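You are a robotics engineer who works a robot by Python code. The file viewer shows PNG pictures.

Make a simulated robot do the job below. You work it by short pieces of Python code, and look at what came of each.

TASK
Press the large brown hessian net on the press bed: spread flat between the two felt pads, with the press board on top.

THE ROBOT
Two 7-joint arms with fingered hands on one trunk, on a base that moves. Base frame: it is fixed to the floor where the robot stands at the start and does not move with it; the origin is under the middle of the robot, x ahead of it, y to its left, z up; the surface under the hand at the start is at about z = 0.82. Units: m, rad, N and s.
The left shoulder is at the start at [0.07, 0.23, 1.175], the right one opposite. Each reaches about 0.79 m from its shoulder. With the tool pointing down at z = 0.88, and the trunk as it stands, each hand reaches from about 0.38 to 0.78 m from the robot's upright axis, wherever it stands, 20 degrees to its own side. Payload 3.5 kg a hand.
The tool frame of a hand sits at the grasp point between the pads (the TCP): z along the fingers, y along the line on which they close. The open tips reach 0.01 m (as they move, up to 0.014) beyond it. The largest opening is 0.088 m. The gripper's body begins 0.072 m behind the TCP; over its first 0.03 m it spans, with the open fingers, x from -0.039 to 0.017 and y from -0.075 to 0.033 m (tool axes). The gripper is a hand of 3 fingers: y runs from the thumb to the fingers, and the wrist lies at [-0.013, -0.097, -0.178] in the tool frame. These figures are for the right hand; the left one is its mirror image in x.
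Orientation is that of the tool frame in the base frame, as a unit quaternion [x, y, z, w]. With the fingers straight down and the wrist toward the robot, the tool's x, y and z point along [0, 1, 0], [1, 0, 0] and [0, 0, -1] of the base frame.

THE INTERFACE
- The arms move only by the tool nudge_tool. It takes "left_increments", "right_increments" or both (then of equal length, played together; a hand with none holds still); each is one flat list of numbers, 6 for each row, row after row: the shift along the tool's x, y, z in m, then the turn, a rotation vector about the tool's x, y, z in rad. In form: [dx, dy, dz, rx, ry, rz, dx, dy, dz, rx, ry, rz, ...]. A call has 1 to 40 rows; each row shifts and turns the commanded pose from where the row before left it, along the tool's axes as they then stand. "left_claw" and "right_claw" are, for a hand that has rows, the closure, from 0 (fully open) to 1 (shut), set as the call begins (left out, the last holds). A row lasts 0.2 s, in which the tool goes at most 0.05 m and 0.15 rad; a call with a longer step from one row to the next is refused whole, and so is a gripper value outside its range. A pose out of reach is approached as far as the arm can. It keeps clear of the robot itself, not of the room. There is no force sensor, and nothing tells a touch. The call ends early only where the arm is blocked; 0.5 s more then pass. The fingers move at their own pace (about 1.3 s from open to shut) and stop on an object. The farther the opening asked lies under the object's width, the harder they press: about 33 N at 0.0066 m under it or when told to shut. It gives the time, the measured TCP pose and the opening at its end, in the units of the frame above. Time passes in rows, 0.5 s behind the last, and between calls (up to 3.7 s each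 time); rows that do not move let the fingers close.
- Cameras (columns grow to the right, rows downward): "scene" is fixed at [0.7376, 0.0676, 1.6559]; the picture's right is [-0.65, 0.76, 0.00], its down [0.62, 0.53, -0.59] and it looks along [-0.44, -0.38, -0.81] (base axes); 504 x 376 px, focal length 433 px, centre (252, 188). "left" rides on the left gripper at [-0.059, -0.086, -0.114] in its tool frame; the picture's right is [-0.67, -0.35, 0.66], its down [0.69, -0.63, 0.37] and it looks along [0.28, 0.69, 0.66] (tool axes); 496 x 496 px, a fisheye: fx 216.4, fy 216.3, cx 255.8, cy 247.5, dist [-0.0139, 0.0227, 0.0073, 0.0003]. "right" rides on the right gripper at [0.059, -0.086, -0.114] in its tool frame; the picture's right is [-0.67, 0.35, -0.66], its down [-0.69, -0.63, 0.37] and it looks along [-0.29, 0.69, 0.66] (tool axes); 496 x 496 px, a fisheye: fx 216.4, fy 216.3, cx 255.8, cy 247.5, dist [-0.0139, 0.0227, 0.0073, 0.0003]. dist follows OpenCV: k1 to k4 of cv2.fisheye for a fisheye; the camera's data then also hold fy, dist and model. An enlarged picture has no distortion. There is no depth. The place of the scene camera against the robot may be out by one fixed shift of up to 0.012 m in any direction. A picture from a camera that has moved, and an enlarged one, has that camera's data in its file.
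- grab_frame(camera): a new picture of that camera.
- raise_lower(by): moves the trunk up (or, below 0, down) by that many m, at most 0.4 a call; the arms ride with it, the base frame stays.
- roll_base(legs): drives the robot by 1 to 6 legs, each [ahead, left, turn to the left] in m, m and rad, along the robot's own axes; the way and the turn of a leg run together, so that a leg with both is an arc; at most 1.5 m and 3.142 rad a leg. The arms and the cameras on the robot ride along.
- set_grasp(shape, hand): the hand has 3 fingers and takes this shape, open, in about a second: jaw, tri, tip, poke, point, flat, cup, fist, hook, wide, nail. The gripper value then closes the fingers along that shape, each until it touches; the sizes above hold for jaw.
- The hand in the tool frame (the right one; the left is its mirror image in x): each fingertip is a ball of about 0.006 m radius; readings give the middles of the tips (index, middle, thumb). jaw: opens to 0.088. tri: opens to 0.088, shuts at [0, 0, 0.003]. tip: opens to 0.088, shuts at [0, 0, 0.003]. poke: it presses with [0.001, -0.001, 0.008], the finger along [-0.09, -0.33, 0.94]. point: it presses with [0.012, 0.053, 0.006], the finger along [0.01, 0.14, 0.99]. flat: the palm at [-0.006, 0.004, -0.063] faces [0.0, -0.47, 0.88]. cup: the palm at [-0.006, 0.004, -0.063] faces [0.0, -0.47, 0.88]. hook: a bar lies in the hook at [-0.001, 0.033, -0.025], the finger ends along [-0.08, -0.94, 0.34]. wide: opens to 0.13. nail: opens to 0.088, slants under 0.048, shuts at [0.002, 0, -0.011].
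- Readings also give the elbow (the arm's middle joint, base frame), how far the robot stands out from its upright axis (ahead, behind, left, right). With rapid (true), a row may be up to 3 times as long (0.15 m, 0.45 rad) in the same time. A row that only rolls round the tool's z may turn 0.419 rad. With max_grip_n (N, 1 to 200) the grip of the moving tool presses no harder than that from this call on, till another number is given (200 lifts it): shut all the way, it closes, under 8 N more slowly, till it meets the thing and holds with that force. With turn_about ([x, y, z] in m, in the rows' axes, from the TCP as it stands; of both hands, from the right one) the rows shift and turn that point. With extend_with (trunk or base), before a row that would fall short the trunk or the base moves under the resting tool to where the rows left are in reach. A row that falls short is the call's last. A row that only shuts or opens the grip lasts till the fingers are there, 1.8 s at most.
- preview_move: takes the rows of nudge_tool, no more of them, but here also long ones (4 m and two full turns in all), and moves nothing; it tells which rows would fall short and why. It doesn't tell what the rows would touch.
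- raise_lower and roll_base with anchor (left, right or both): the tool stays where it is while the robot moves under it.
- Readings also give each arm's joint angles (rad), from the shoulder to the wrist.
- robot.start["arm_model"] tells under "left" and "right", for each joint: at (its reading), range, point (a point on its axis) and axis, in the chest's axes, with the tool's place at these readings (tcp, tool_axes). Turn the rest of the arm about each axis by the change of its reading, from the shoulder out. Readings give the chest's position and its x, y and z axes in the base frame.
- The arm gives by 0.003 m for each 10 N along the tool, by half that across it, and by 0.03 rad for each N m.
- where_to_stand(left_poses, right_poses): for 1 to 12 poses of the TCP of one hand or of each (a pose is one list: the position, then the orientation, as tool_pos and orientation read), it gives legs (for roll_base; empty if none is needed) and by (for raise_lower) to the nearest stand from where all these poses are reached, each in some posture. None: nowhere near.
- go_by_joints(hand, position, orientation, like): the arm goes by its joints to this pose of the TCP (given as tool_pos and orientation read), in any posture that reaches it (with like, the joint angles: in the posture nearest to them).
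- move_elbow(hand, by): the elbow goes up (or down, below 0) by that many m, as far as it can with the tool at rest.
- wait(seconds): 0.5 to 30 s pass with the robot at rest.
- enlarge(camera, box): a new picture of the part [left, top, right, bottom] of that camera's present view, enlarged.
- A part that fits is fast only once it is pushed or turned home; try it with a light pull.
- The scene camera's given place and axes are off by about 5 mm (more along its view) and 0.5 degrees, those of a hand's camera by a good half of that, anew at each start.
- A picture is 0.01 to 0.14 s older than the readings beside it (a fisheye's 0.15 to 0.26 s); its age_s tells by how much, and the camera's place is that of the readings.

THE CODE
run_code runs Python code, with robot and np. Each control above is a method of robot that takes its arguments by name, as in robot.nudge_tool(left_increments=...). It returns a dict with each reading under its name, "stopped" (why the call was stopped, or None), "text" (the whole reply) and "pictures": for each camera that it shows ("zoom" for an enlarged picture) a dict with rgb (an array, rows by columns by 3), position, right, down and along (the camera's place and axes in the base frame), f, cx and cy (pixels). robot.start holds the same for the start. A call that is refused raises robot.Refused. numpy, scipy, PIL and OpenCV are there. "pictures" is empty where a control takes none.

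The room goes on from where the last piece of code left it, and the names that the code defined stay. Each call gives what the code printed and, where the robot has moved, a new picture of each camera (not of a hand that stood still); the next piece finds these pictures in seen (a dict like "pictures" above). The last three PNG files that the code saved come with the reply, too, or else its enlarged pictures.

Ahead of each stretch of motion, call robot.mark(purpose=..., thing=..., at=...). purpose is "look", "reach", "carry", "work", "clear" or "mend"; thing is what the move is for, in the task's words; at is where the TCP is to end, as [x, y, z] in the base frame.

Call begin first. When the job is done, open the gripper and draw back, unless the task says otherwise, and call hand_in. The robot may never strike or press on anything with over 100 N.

Request:
begin()

```text
The code runs in /workdir/runs/start0.
time: 0.0
left_tool_pos: [0.4609, -0.0783, 1.1736]
left_orientation: [0.707, 0.707, 0.0, -0.002]
left_gripper_width: 0.0876
left_shape: jaw
left_fingertips: [[-0.005, 0.0484, 0.0023], [0.0094, 0.0499, 0.0029], [0.0003, -0.0506, 0.0005]]
left_joint angles: [2.41, 0.576, -1.571, 1.599, -1.983, 1.644, -2.101]
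left_elbow: [0.298, 0.2181, 1.3708]
right_tool_pos: [0.3173, -0.4627, 1.1013]
right_orientation: [0.707, 0.707, 0.0, -0.002]
right_gripper_width: 0.0874
right_shape: jaw
right_fingertips: [[0.0055, 0.0489, 0.0023], [-0.0085, 0.0502, 0.0029], [0.0008, -0.0497, 0.0007]]
right_joint angles: [-0.747, 1.389, 1.346, 2.18, 2.149, -1.646, 0.808]
right_elbow: [-0.0346, -0.5326, 1.1586]
trunk travel left (down, up): [-0.225, 0.23]
robot x, y, heading: [-0.0017, -0.0044, 0.001]
stands out: [0.525, 0.23, 0.296, 0.598]
chest position: [0.0146, -0.0023, 1.1479]
chest axes: [[0.9899, 0.0003, -0.1417], [0.0, 1.0, 0.0019], [0.1417, -0.0019, 0.9899]]
at 0 s; pictures: scene, right, left
```

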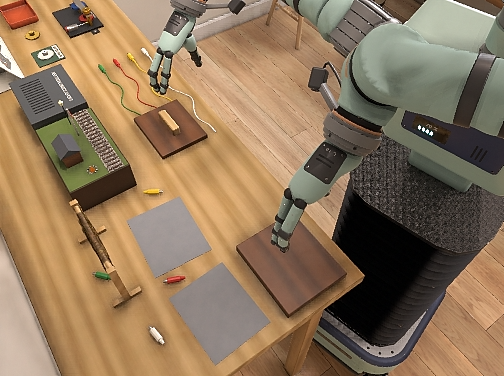

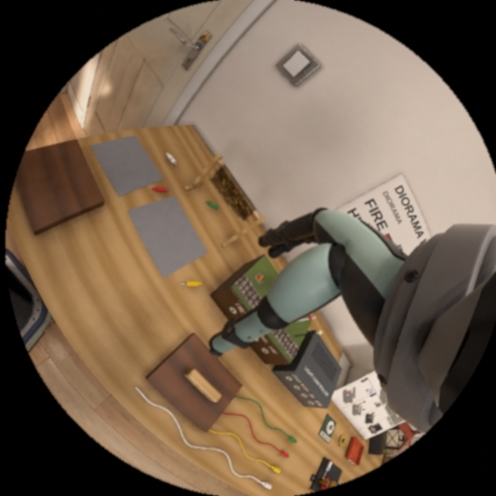

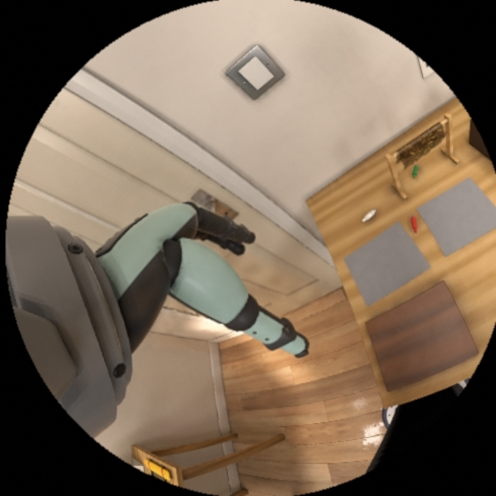

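```python
from PIL import Image
import cv2
print(robot.start.keys())
for k,v in robot.start['pictures'].items():
    print(k,{a:b for a,b in v.items() if a!='rgb'})
def save(p,name,s=1):
    im=Image.fromarray(p['rgb'] if isinstance(p,dict) else p)
    if s!=1: im=im.resize((int(im.width*s),int(im.height*s)),Image.LANCZOS)
    im.save(name)
z1=robot.enlarge(camera='scene',box=[50,180,170,320]); print(z1['text'])
z2=robot.enlarge(camera='scene',box=[120,80,230,170])
z3=robot.enlarge(camera='scene',box=[110,180,370,375])
for i,z in enumerate([z1,z2,z3]): save(z['pictures']['zoom'],f'z{i}.png'); print(z['pictures']['zoom']['rgb'].shape)
```

```text
dict_keys(['stopped', 'text', 'time', 'left_tool_pos', 'left_orientation', 'left_gripper_width', 'left_shape', 'left_fingertips', 'left_joint angles', 'left_elbow', 'right_tool_pos', 'right_orientation', 'right_gripper_width', 'right_shape', 'right_fingertips', 'right_joint angles', 'right_elbow', 'trunk travel left (down, up)', 'robot x, y, heading', 'stands out', 'chest position', 'chest axes', 'pictures', 'arm_model'])
scene {'position': array([0.7376, 0.0676, 1.6559]), 'right': array([-0.6505,  0.7595,  0.    ]), 'down': array([ 0.6157,  0.5273, -0.5855]), 'along': array([-0.4447, -0.3809, -0.8107]), 'f': 433.4, 'cx': 252.0, 'cy': 188.0, 'age_s': 0.103}
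right {'position': array([ 0.2323, -0.4038,  1.2165]), 'right': array([ 0.3498, -0.6701,  0.6547]), 'down': array([-0.6289, -0.686 , -0.366 ]), 'along': array([ 0.6944, -0.2838, -0.6613]), 'f': 216.4, 'cx': 255.8, 'cy': 247.5, 'fy': 216.3, 'dist': array([-0.0139,  0.0227,  0.0073,  0.0003]), 'model': 'fisheye', 'age_s': 0.152}
left {'position': array([ 0.3756, -0.137 ,  1.2888]), 'right': array([-0.3487, -0.6689, -0.6564]), 'down': array([-0.6305,  0.6857, -0.3637]), 'along': array([ 0.6933,  0.2871, -0.661 ]), 'f': 216.4, 'cx': 255.8, 'cy': 247.5, 'fy': 216.3, 'dist': array([-0.0139,  0.0227,  0.0073,  0.0003]), 'model': 'fisheye', 'age_s': 0.185}
2.69 times; it has an f, cx and cy of its own
(376, 504, 3)
(376, 504, 3)
(376, 504, 3)
at 0 s; pictures: z0.png, z1.png, z2.png
```

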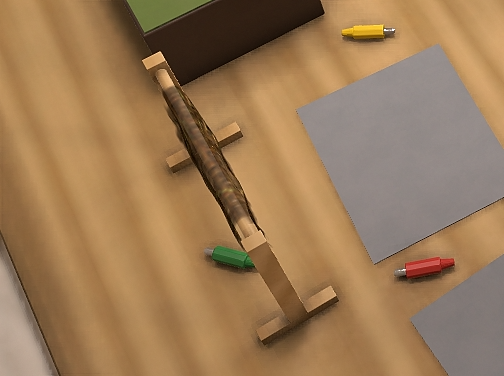

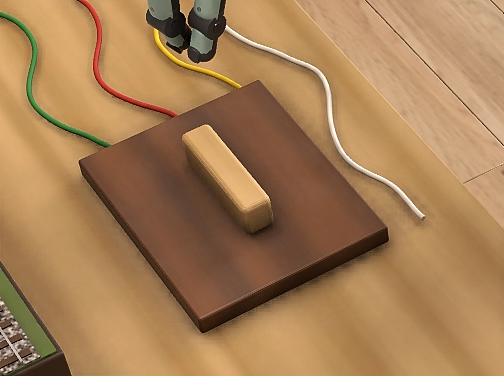

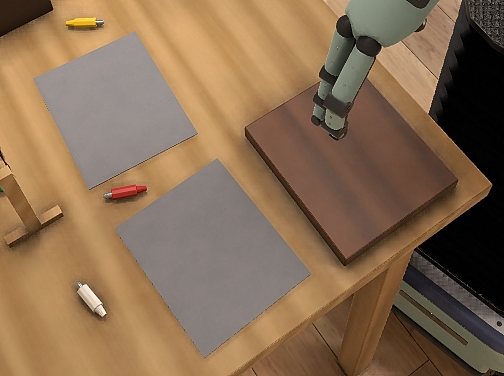

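```python
z1=robot.enlarge(camera='right',box=[175,145,275,255]); 
z2=robot.enlarge(camera='left',box=[375,105,475,205])
z3=robot.enlarge(camera='scene',box=[0,0,170,130])
for i,z in enumerate([z1,z2,z3]): save(z['pictures']['zoom'],f'z{i}.png',1.6); print({a:b for a,b in z['pictures']['zoom'].items() if a!='rgb'})
ZR,ZL=z1['pictures']['zoom'],z2['pictures']['zoom']
print(robot.start['arm_model'])
```

```text
{'position': array([ 0.2323, -0.4038,  1.2165]), 'right': array([ 0.3498, -0.6701,  0.6547]), 'down': array([-0.6289, -0.686 , -0.366 ]), 'along': array([ 0.6944, -0.2838, -0.6613]), 'f': 856.3, 'cx': 389.3, 'cy': 464.4, 'age_s': 0.152}
{'position': array([ 0.3756, -0.137 ,  1.2888]), 'right': array([-0.3487, -0.6689, -0.6564]), 'down': array([-0.6305,  0.6857, -0.3637]), 'along': array([ 0.6933,  0.2871, -0.661 ]), 'f': 258.2, 'cx': -57.8, 'cy': 553.5, 'age_s': 0.185}
{'position': array([0.7376, 0.0676, 1.6559]), 'right': array([-0.6505,  0.7595,  0.    ]), 'down': array([ 0.6157,  0.5273, -0.5855]), 'along': array([-0.4447, -0.3809, -0.8107]), 'f': 1253.6, 'cx': 728.9, 'cy': 543.8, 'age_s': 0.103}
{'left': {'at': [2.41082, 0.57596, -1.57045, 1.59802, -1.98287, 1.6441, -2.10173], 'range': [[-1.15192, 2.96706], [-0.40143, 2.56563], [-2.56563, 2.56563], [0.03491, 2.51327], [-2.86234, 2.86234], [-2.86234, 2.86234], [-3.00197, 3.00197]], 'point': [[0.0377, 0.1752, 0.0006], [0.0509, 0.2324, 0.0337], [0.1088, 0.2369, 0.1029], [0.2491, 0.2192, 0.2619], [0.2827, 0.1301, 0.274], [0.3146, -0.0604, 0.2528], [0.3536, -0.0606, 0.2141]], 'axis': [[0.0003, -0.9559, -0.2937], [-0.7459, -0.1958, 0.6366], [-0.6408, -0.0499, -0.7661], [0.746, 0.1954, -0.6367], [-0.164, 0.9805, 0.1088], [0.1714, 0.441, 0.881], [-0.7096, 0.0023, 0.7047]], 'slides': [False, False, False, False, False,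 False, False], 'tcp': [0.4359, -0.0736, 0.0907], 'tool_axes': [[0.0003, 1.0, -0.0029], [0.9898, 0.0001, 0.1426], [0.1426, -0.0029, -0.9898]]}, 'right': {'at': [-0.7477, 1.38876, 1.34617, 2.17939, 2.14937, -1.64567, 0.80861], 'range': [[-1.15192, 2.96706], [-0.40143, 2.56563], [-2.56563, 2.56563], [0.03491, 2.51327], [-2.86234, 2.86234], [-2.86234, 2.86234], [-3.00197, 3.00197]], 'point': [[0.0376, -0.1708, 0.0013], [0.024, -0.2366, 0.0065], [-0.0045, -0.3221, 0.0009], [-0.0493, -0.5301, 0.0051], [0.0283, -0.5294, 0.0614], [0.1829, -0.4702, 0.1633], [0.2219, -0.4703, 0.1245]], 'axis': [[-0.0008, -0.9548, 0.2974], [-0.7344, 0.2024, 0.6478], [-0.3154, -0.947, -0.0617], [-0.582, 0.1417, 0.8007], [0.7953, 0.3047, 0.5242], [0.7964, -0.5976, 0.0933], [0.7093, -0.0018, -0.7049]], 'slides': [False, False, False, False, False, False, False], 'tcp': [0.3041, -0.4579, 0.001], 'tool_axes': [[-0.0001, 1.0, -0.0026], [0.9898, 0.0005, 0.1423], [0.1423, -0.0026, -0.9898]]}}
at 0 s; pictures: z0.png, z1.png, z2.png
```

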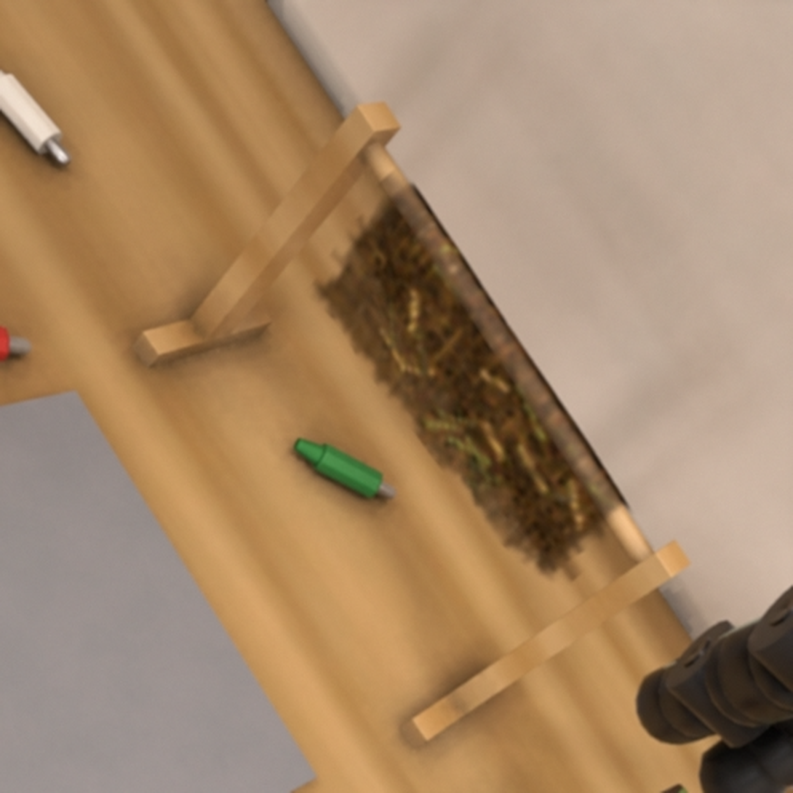

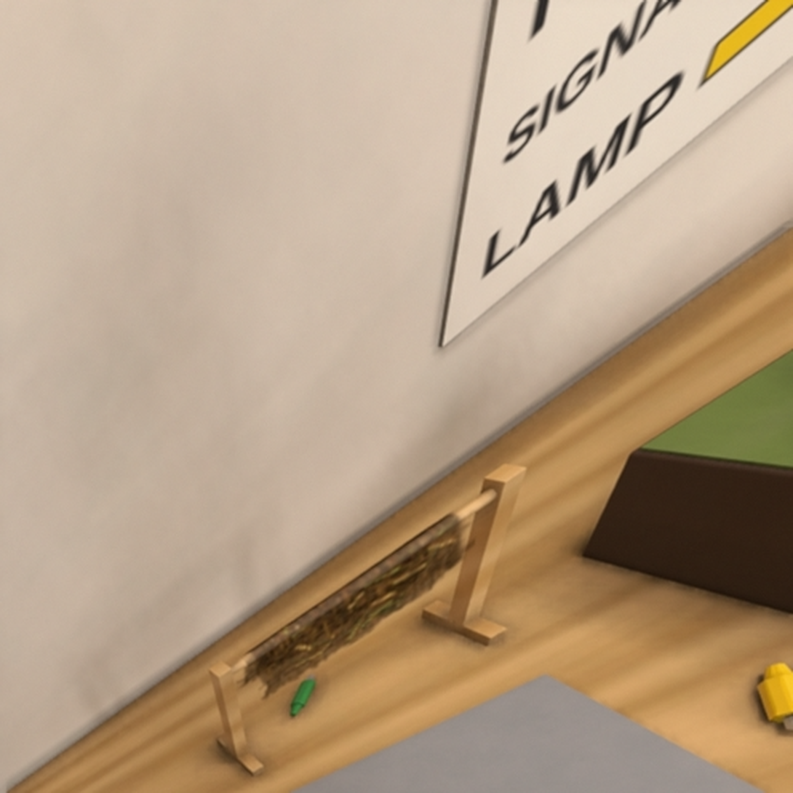

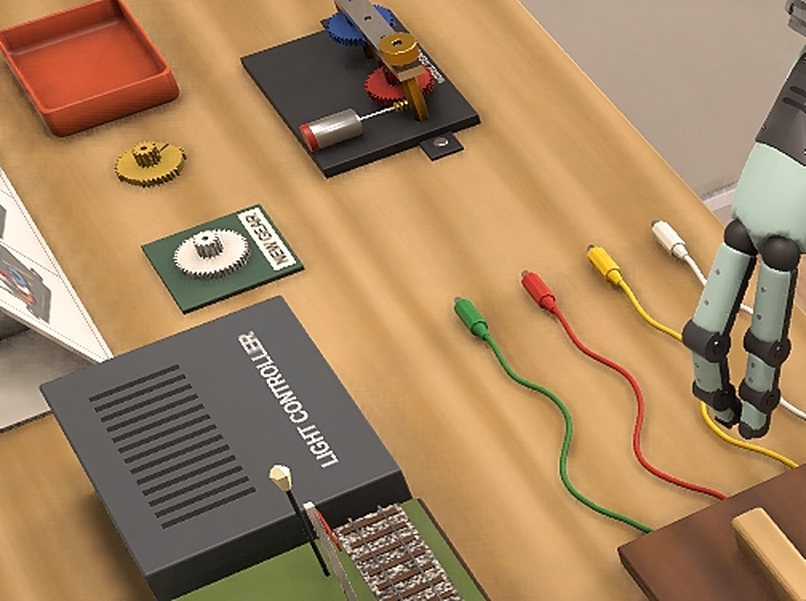

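```python
from scipy.spatial.transform import Rotation as Rot
def proj(c,P):
    P=np.asarray(P,float); d=P-c['position']
    x=d@c['right']; y=d@c['down']; z=d@c['along']
    if c.get('model')=='fisheye':
        r=np.hypot(x,y); th=np.arctan2(r,z); k=c['dist']
        td=th*(1+k[0]*th**2+k[1]*th**4+k[2]*th**6+k[3]*th**8)
        s=td/np.maximum(r,1e-9)
        return np.stack([c['cx']+c['f']*x*s,c['cy']+c['fy']*y*s],-1)
    return np.stack([c['cx']+c['f']*x/z,c['cy']+c['f']*y/z],-1)
def ray(c,u,v):
    if c.get('model')=='fisheye':
        a=(u-c['cx'])/c['f']; b=(v-c['cy'])/c['fy']; td=np.hypot(a,b); th=td; k=c['dist']
        for _ in range(30):
            f=th*(1+k[0]*th**2+k[1]*th**4+k[2]*th**6+k[3]*th**8)-td
            df=1+3*k[0]*th**2+5*k[1]*th**4+7*k[2]*th**6+9*k[3]*th**8
            th-=f/df
        d=np.sin(th)*(a*c['right']+b*c['down'])/max(td,1e-9)+np.cos(th)*c['along']
    else:
        d=(u-c['cx'])/c['f']*c['right']+(v-c['cy'])/c['f']*c['down']+c['along']
    return d/np.linalg.norm(d)
def onz(c,u,v,z):
    d=ray(c,u,v); return c['position']+d*(z-c['position'][2])/d[2]
def tri(*obs):
    A=np.zeros((3,3));b=np.zeros(3);L=[]
    for c,u,v in obs:
        d=ray(c,u,v);M=np.eye(3)-np.outer(d,d);A+=M;b+=M@c['position'];L.append((M,c['position']))
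    P=np.linalg.solve(A,b)
    return P,[round(float(np.linalg.norm(M@(P-p))),4) for M,p in L]
def topdown(c,x0,x1,y0,y1,z,res=0.001,grid=0.05):
    xs=np.arange(x1,x0,-res); ys=np.arange(y1,y0,-res)
    X,Y=np.meshgrid(xs,ys,indexing='ij')
    uv=proj(c,np.stack([X,Y,np.full_like(X,z)],-1)).astype(np.float32)
    im=cv2.remap(np.ascontiguousarray(c['rgb']),uv[...,0],uv[...,1],cv2.INTER_CUBIC)
    if grid:
        ov=im.copy()
        for x in np.arange(np.ceil(x0/grid)*grid,x1,grid):
            r=int(round((x1-x)/res)); cv2.line(ov,(0,r),(im.shape[1],r),(0,255,255),1); cv2.putText(im,f'{x:.2f}',(0,r-2),0,0.35,(255,255,255),1); cv2.putText(ov,f'{x:.2f}',(0,r-2),0,0.35,(255,255,255),1)
        for y in np.arange(np.ceil(y0/grid)*grid,y1,grid):
            q=int(round((y1-y)/res)); cv2.line(ov,(q,0),(q,im.shape[0]),(0,255,255),1); cv2.putText(im,f'{y:.2f}',(q+2,10),0,0.35,(255,255,255),1);cv2.putText(ov,f'{y:.2f}',(q+2,10),0,0.35,(255,255,255),1)
        im=cv2.addWeighted(im,0.7,ov,0.3,0)
    return im
S0=robot.start['pictures']
np.set_printoptions(precision=4,suppress=True)
for k in S0: save(topdown(S0[k],0.15,0.95,-0.85,0.1,0.82),f't_{k}.png')
```

```text
at 0 s; pictures: t_scene.png, t_right.png, t_left.png
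```

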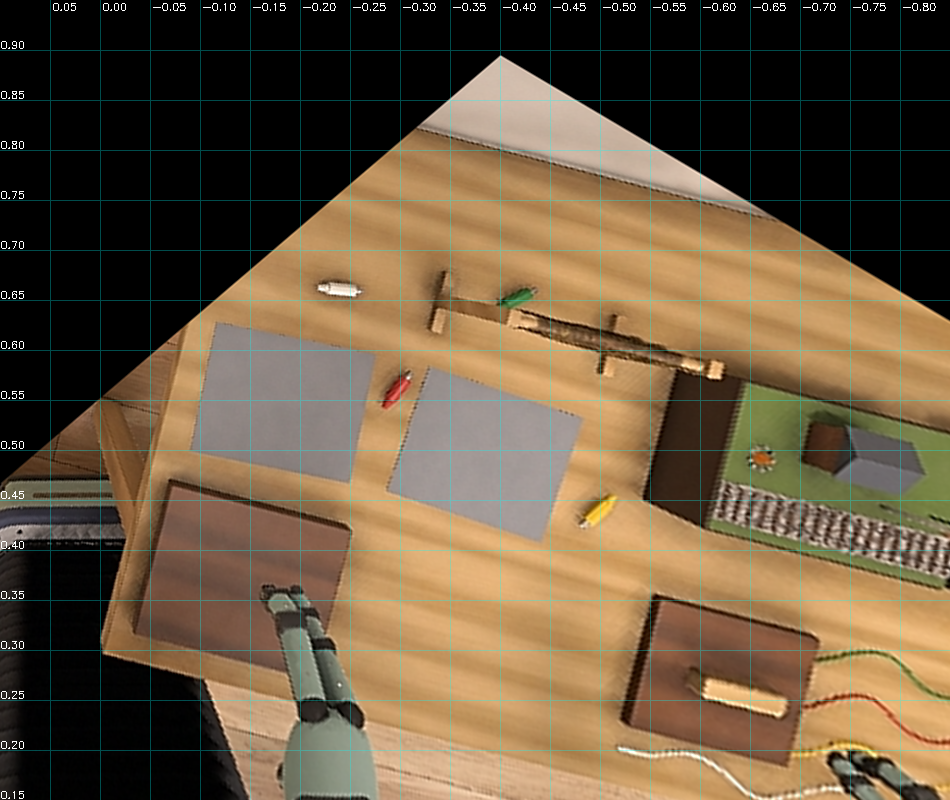

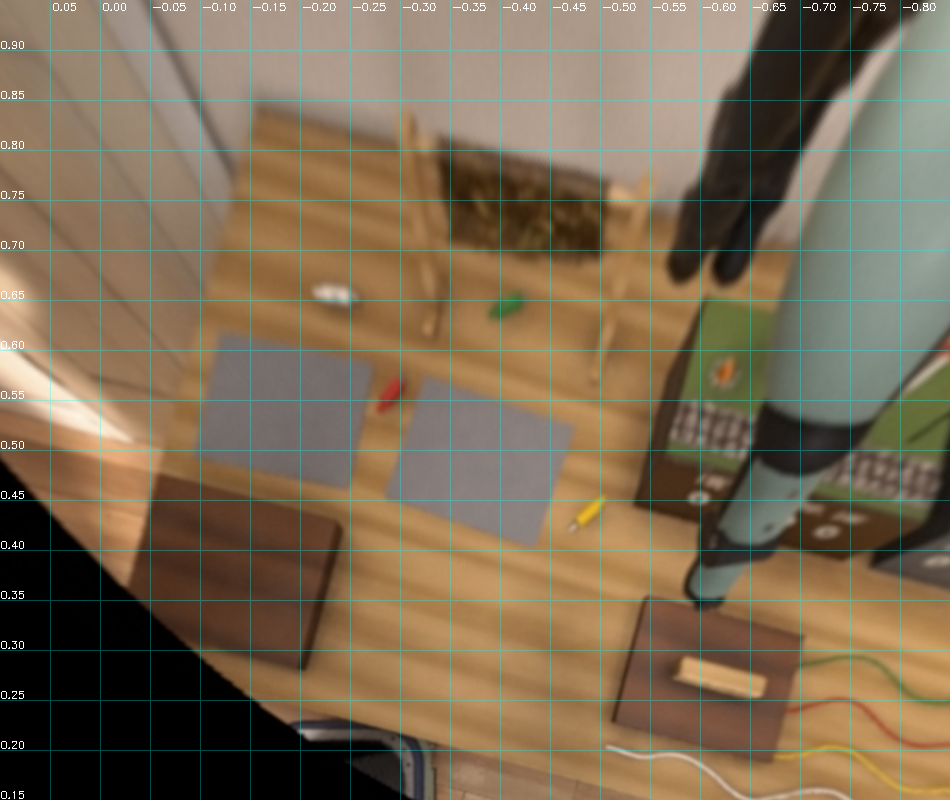

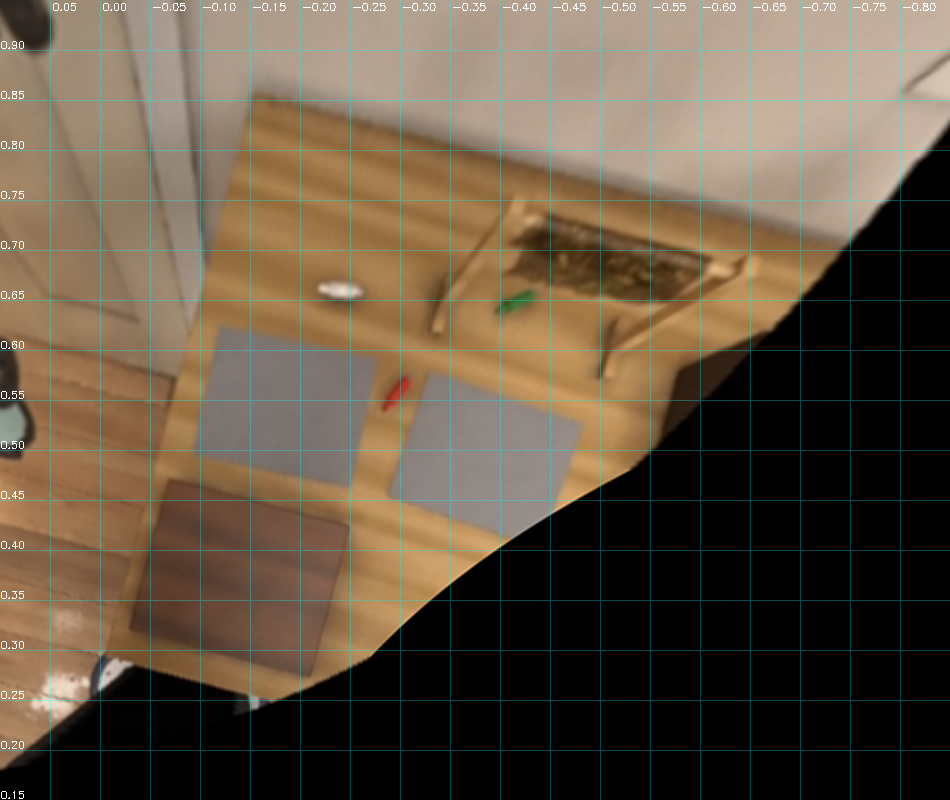

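```python
Z={}
def zoom(cam,box,name=None,s=1.6):
    z=robot.enlarge(camera=cam,box=[int(b) for b in box])['pictures']['zoom']
    if name: save(z,name+'.png',s); Z[name]=z
    return z
zoom('scene',[165,255,275,370],'padA',2)
zoom('scene',[120,190,220,285],'padB',2)
zoom('scene',[228,210,355,320],'bed',2)
```

```text
at 0 s; pictures: padA.png, padB.png, bed.png
```

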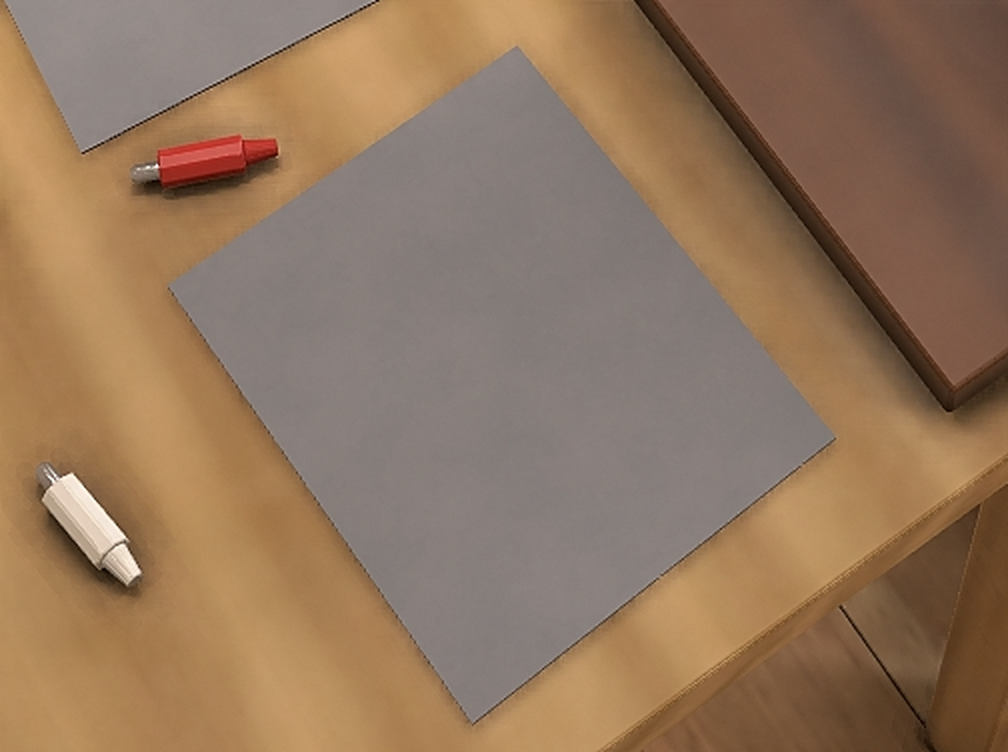

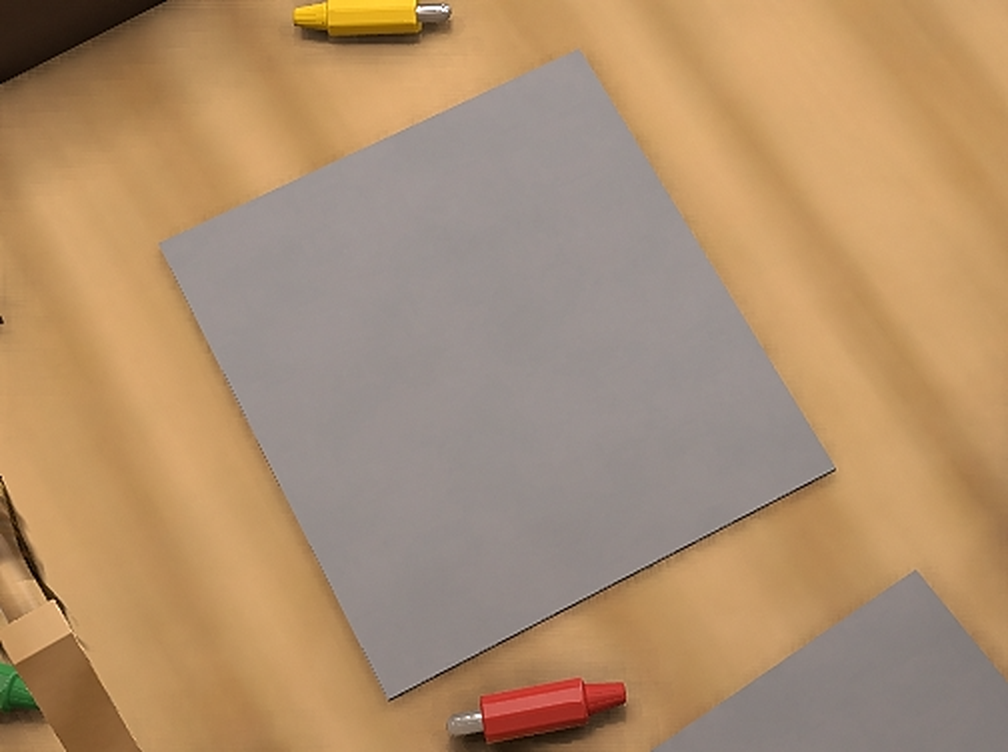

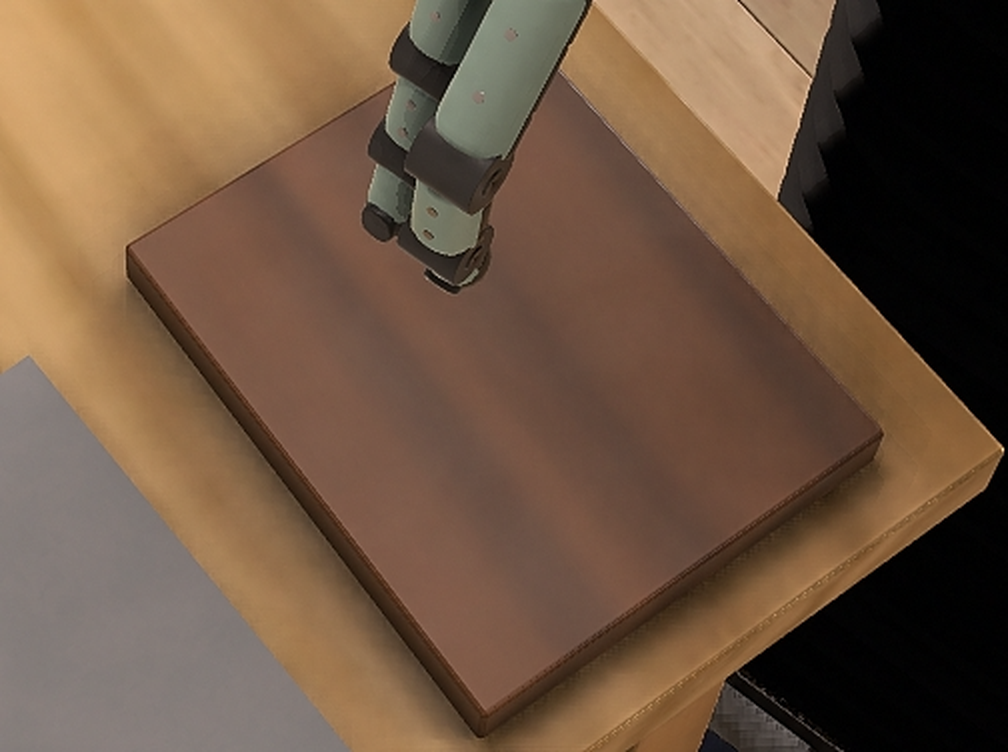

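```python
zoom('right',[80,125,215,285],'R1',2)
zoom('left',[335,170,496,400],'L1',2)
zoom('right',[135,325,250,440],'R2',2)
for k in ['R1','L1','R2']: print(Z[k]['f'],Z[k]['cx'],Z[k]['cy'],Z[k]['rgb'].shape)
```

```text
461.8 572.8 390.9 (496, 496, 3)
115.6 247.8 247.8 (496, 496, 3)
479.0 466.5 -179.9 (496, 496, 3)
at 0 s; pictures: R1.png, L1.png, R2.png
```

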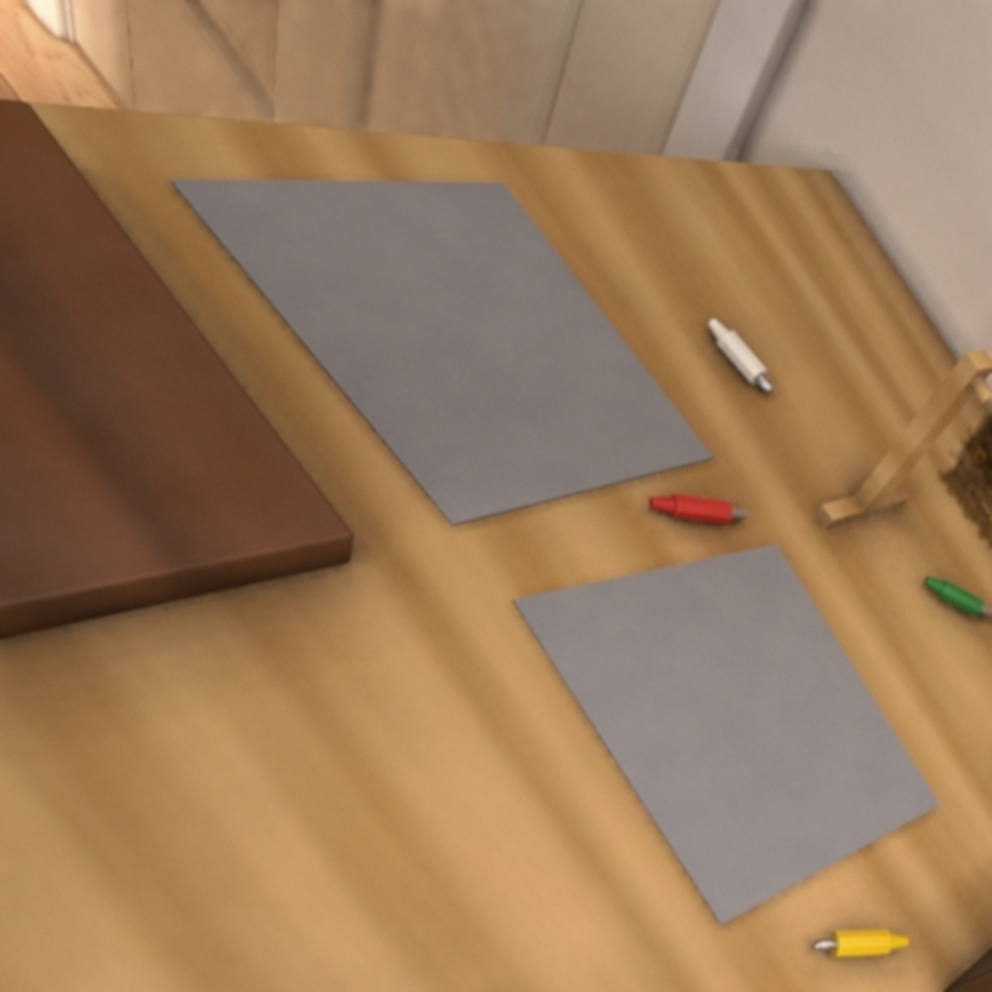

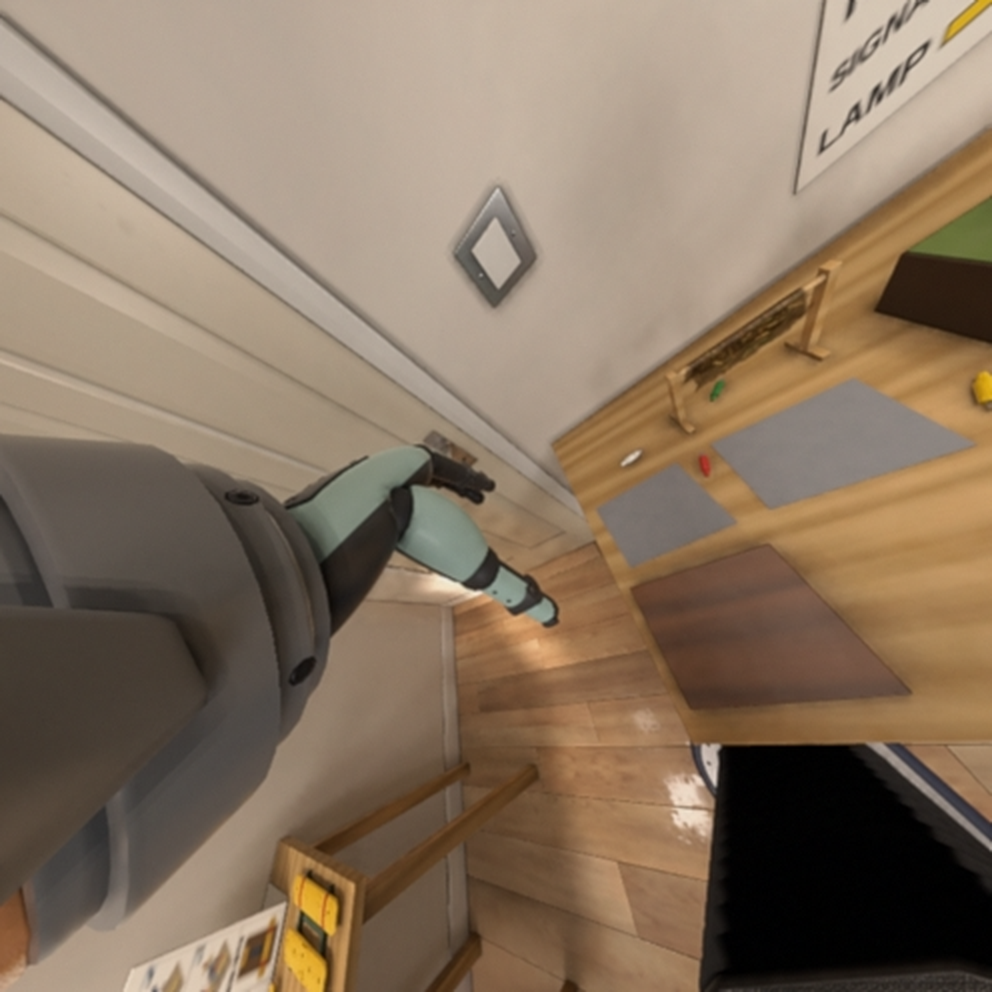

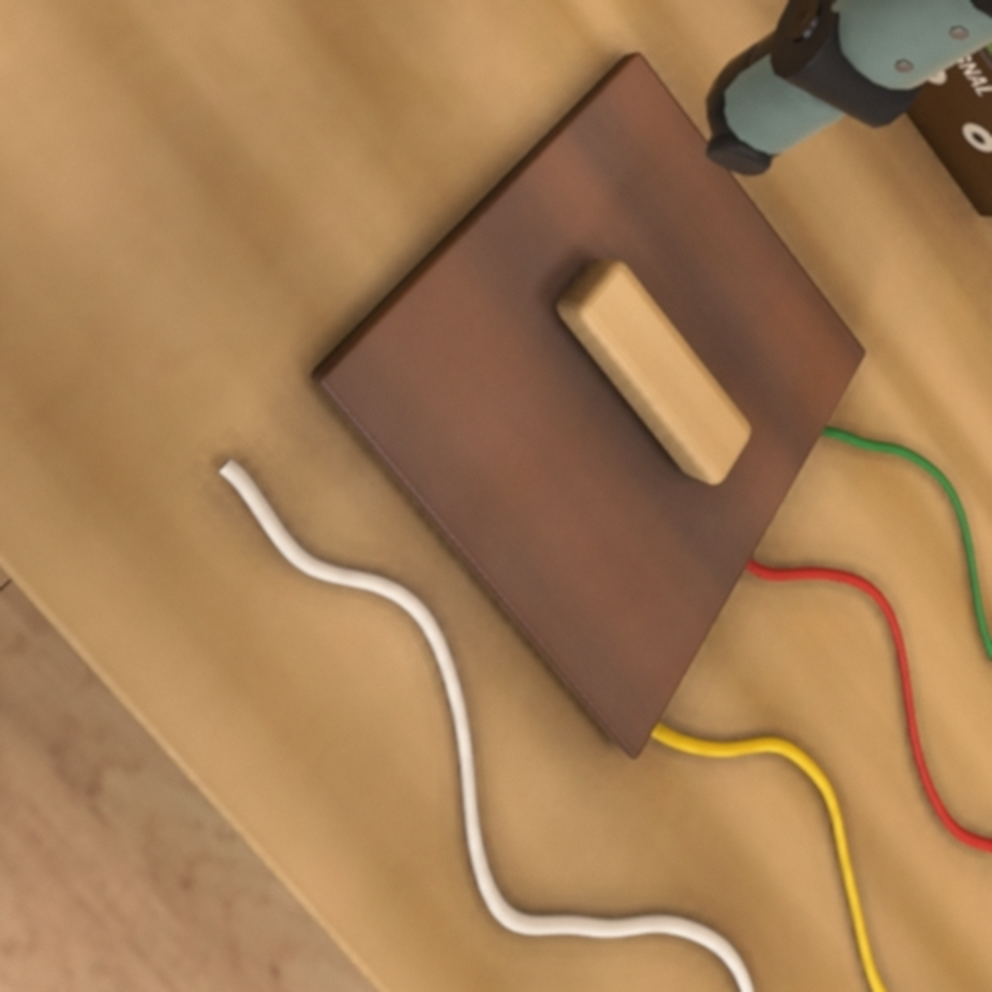

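```python
def o(name,u,v,s=2): return (Z[name],u/s,v/s)
pts={
'A_nearL':[o('padA',835,438),o('R1',173,181),o('L1',633,567)],
'A_farL':[o('padA',473,723),o('R1',504,183),o('L1',597,510)],
'A_farR':[o('padA',168,288),o('R1',712,457),o('L1',678,463)],
'A_nearR':[o('padA',517,46),o('R1',454,524),o('L1',737,522)],
'B_nearL':[o('padB',835,468),o('R1',514,601),o('L1',771,509)],
'B_farL':[o('padB',389,699),o('R1',777,545),o('L1',712,443)],
'B_farR':[o('padB',160,244),o('R1',938,804),o('L1',856,379)],
'B_nearR':[o('padB',580,50),o('R1',722,923),o('L1',974,444)],
'bed_farR':[o('bed',127,247),o('R1',352,536),o('L1',771,544)],
'bed_farL':[o('bed',484,712),o('L1',631,589)],
'bed_nearL':[o('bed',883,433),o('L1',691,709)],
}
for k,v in pts.items():
    P,r=tri(*v); print(k,P,r,[onz(*x,0.82 if k[0]!='b' else 0.838)[:2] for x in v])
print('bed nearR',onz(*o('L1',912,694),0.838))
zoom('scene',[125,90,220,165],'board',2)
zoom('scene',[55,190,150,315],'rackS',2)
zoom('left',[378,110,465,205],'rackL',2)
```

```text
A_nearL [ 0.4966 -0.0921  0.8138] [0.0026, 0.0021, 0.004] [array([ 0.4996, -0.0885]), array([ 0.4943, -0.0945]), array([ 0.493 , -0.0962])]
A_farL [ 0.6255 -0.1174  0.8113] [0.0018, 0.0024, 0.0036] [array([ 0.6283, -0.1148]), array([ 0.6199, -0.1212]), array([ 0.6174, -0.1194])]
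A_farR [ 0.5926 -0.2764  0.813 ] [0.003, 0.0032, 0.0042] [array([ 0.5968, -0.2734]), array([ 0.587 , -0.2754]), array([ 0.5864, -0.2772])]
A_nearR [ 0.4644 -0.2491  0.8161] [0.0016, 0.0015, 0.0018] [array([ 0.4673, -0.2476]), array([ 0.462 , -0.2491]), array([ 0.4625, -0.2495])]
B_nearL [ 0.4554 -0.2868  0.8163] [0.0024, 0.002, 0.0027] [array([ 0.4591, -0.2851]), array([ 0.4533, -0.2858]), array([ 0.4529, -0.2875])]
B_farL [ 0.5801 -0.3298  0.8149] [0.0028, 0.0034, 0.0041] [array([ 0.5838, -0.3269]), array([ 0.5749, -0.3275]), array([ 0.5762, -0.3316])]
B_farR [ 0.5273 -0.4816  0.8155] [0.0045, 0.0043, 0.005] [array([ 0.5325, -0.4806]), array([ 0.5237, -0.4764]), array([ 0.5217, -0.481 ])]
B_nearR [ 0.4046 -0.4383  0.8185] [0.0028, 0.0028, 0.0024] [array([ 0.4078, -0.4385]), array([ 0.4029, -0.4355]), array([ 0.4028, -0.4394])]
bed_farR [ 0.422  -0.2448  0.8344] [0.0026, 0.0018, 0.0032] [array([ 0.4261, -0.2429]), array([ 0.4209, -0.2443]), array([ 0.4189, -0.2457])]
bed_farL [ 0.4666 -0.0703  0.8264] [0.0002, 0.0002] [array([ 0.4705, -0.0686]), array([ 0.4642, -0.0718])]
bed_nearL [ 0.321  -0.0315  0.8278] [0.0001, 0.0001] [array([ 0.326 , -0.0302]), array([ 0.3223, -0.0339])]
bed nearR [ 0.2761 -0.2059  0.838 ]
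at 0 s; pictures: board.png, rackS.png, rackL.png
```

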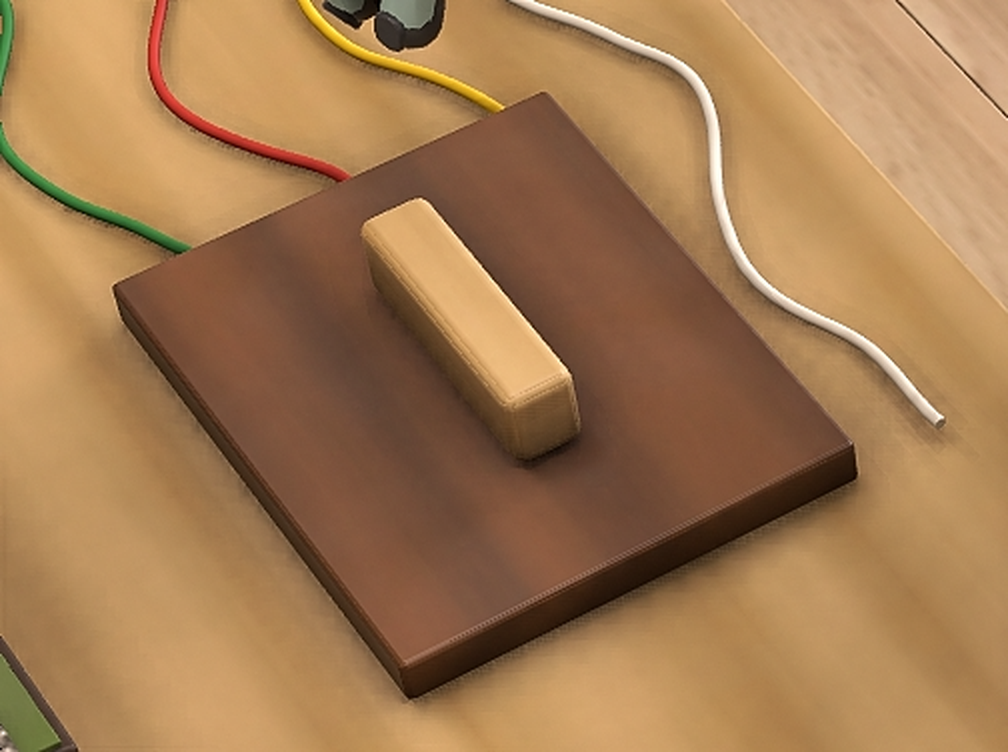

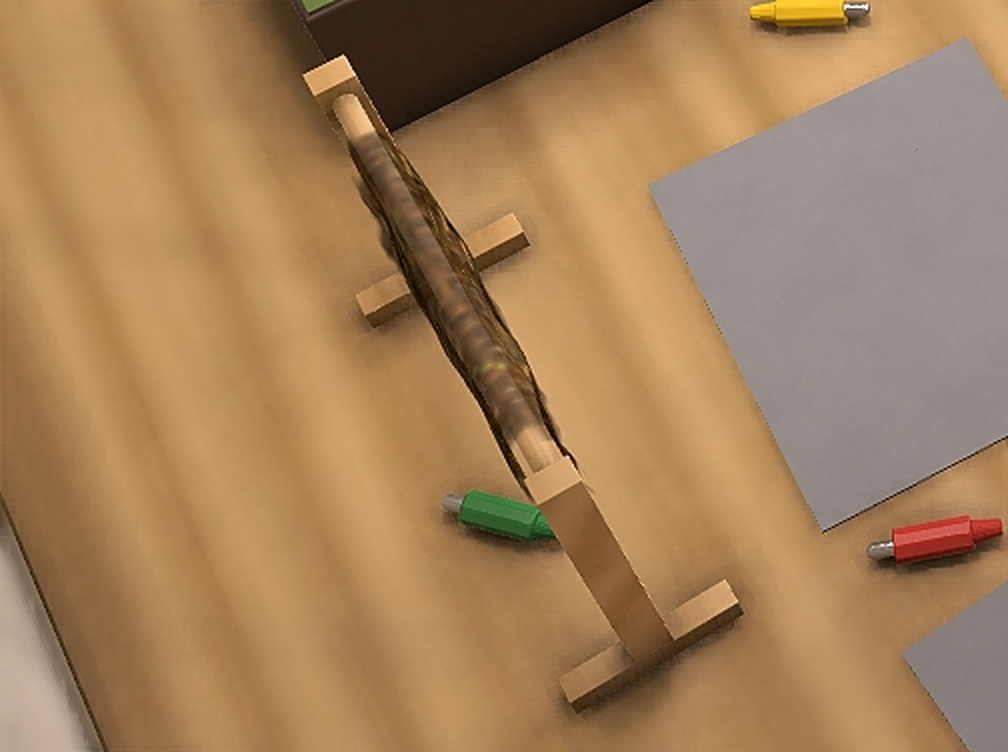

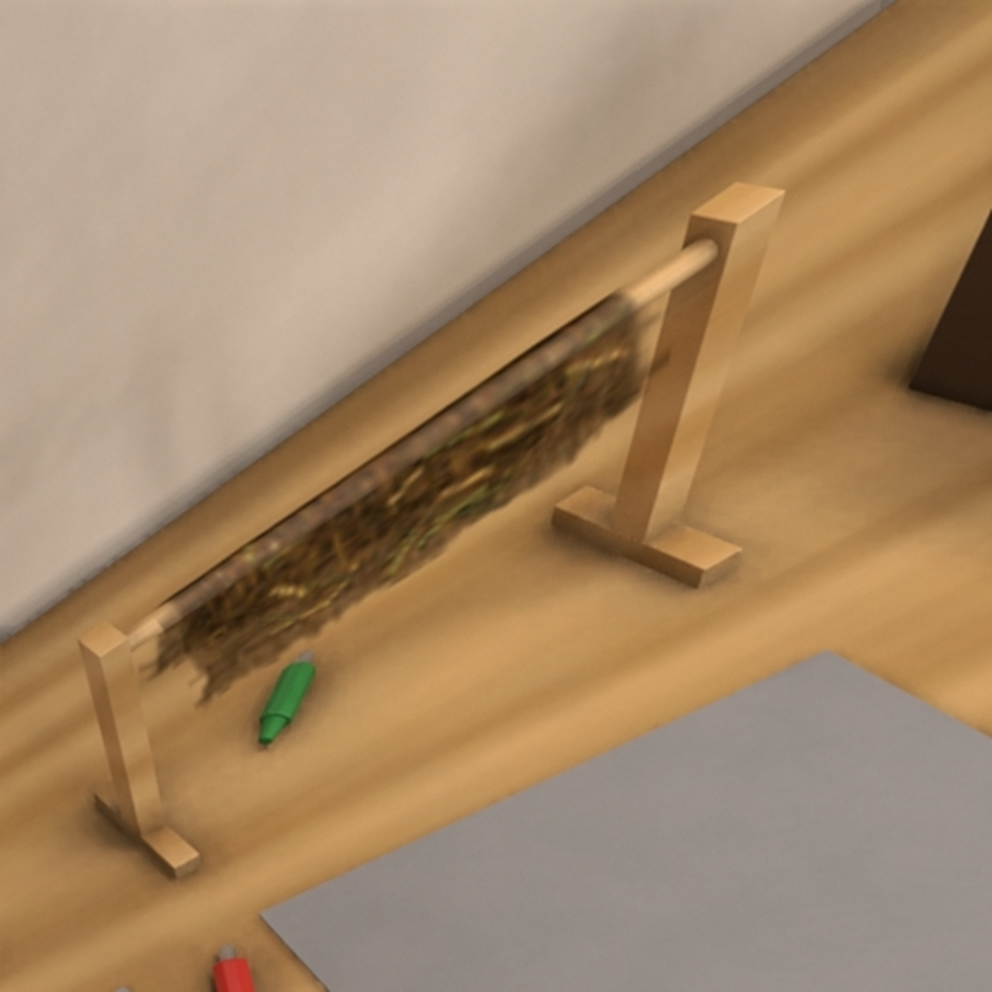

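```python
def TR(r,h): return np.array(r[h+'_tool_pos']),Rot.from_quat(r[h+'_orientation']).as_matrix()
def tips(r,h):
    p,R=TR(r,h); return p+np.array(r[h+'_fingertips'])@R.T
def draw(name,P,s=2,rad=0.006,out=None,col=(255,0,0),cam=None):
    z=cam or Z[name]; im=np.array(Image.fromarray(z['rgb']).resize((z['rgb'].shape[1]*s,z['rgb'].shape[0]*s),Image.LANCZOS))
    for p in P:
        uv=proj(z,p)*s; d=(p-z['position'])@z['along']
        if d<=0: continue
        cv2.circle(im,(int(uv[0]),int(uv[1])),max(2,int(rad*z['f']*s/d)),col,1); cv2.circle(im,(int(uv[0]),int(uv[1])),1,col,-1)
    Image.fromarray(im).save(out or name+'.png')
st=robot.start
zoom('scene',[255,205,315,265],'fL',2); zoom('scene',[135,45,210,105],'fR',2)
draw('fL',tips(st,'left')); draw('fR',tips(st,'right'))
zoom('right',[190,215,320,365],'fRR',2); draw('fRR',tips(st,'right'))
```

```text
at 0 s; pictures: fL.png, fR.png, fRR.png
```

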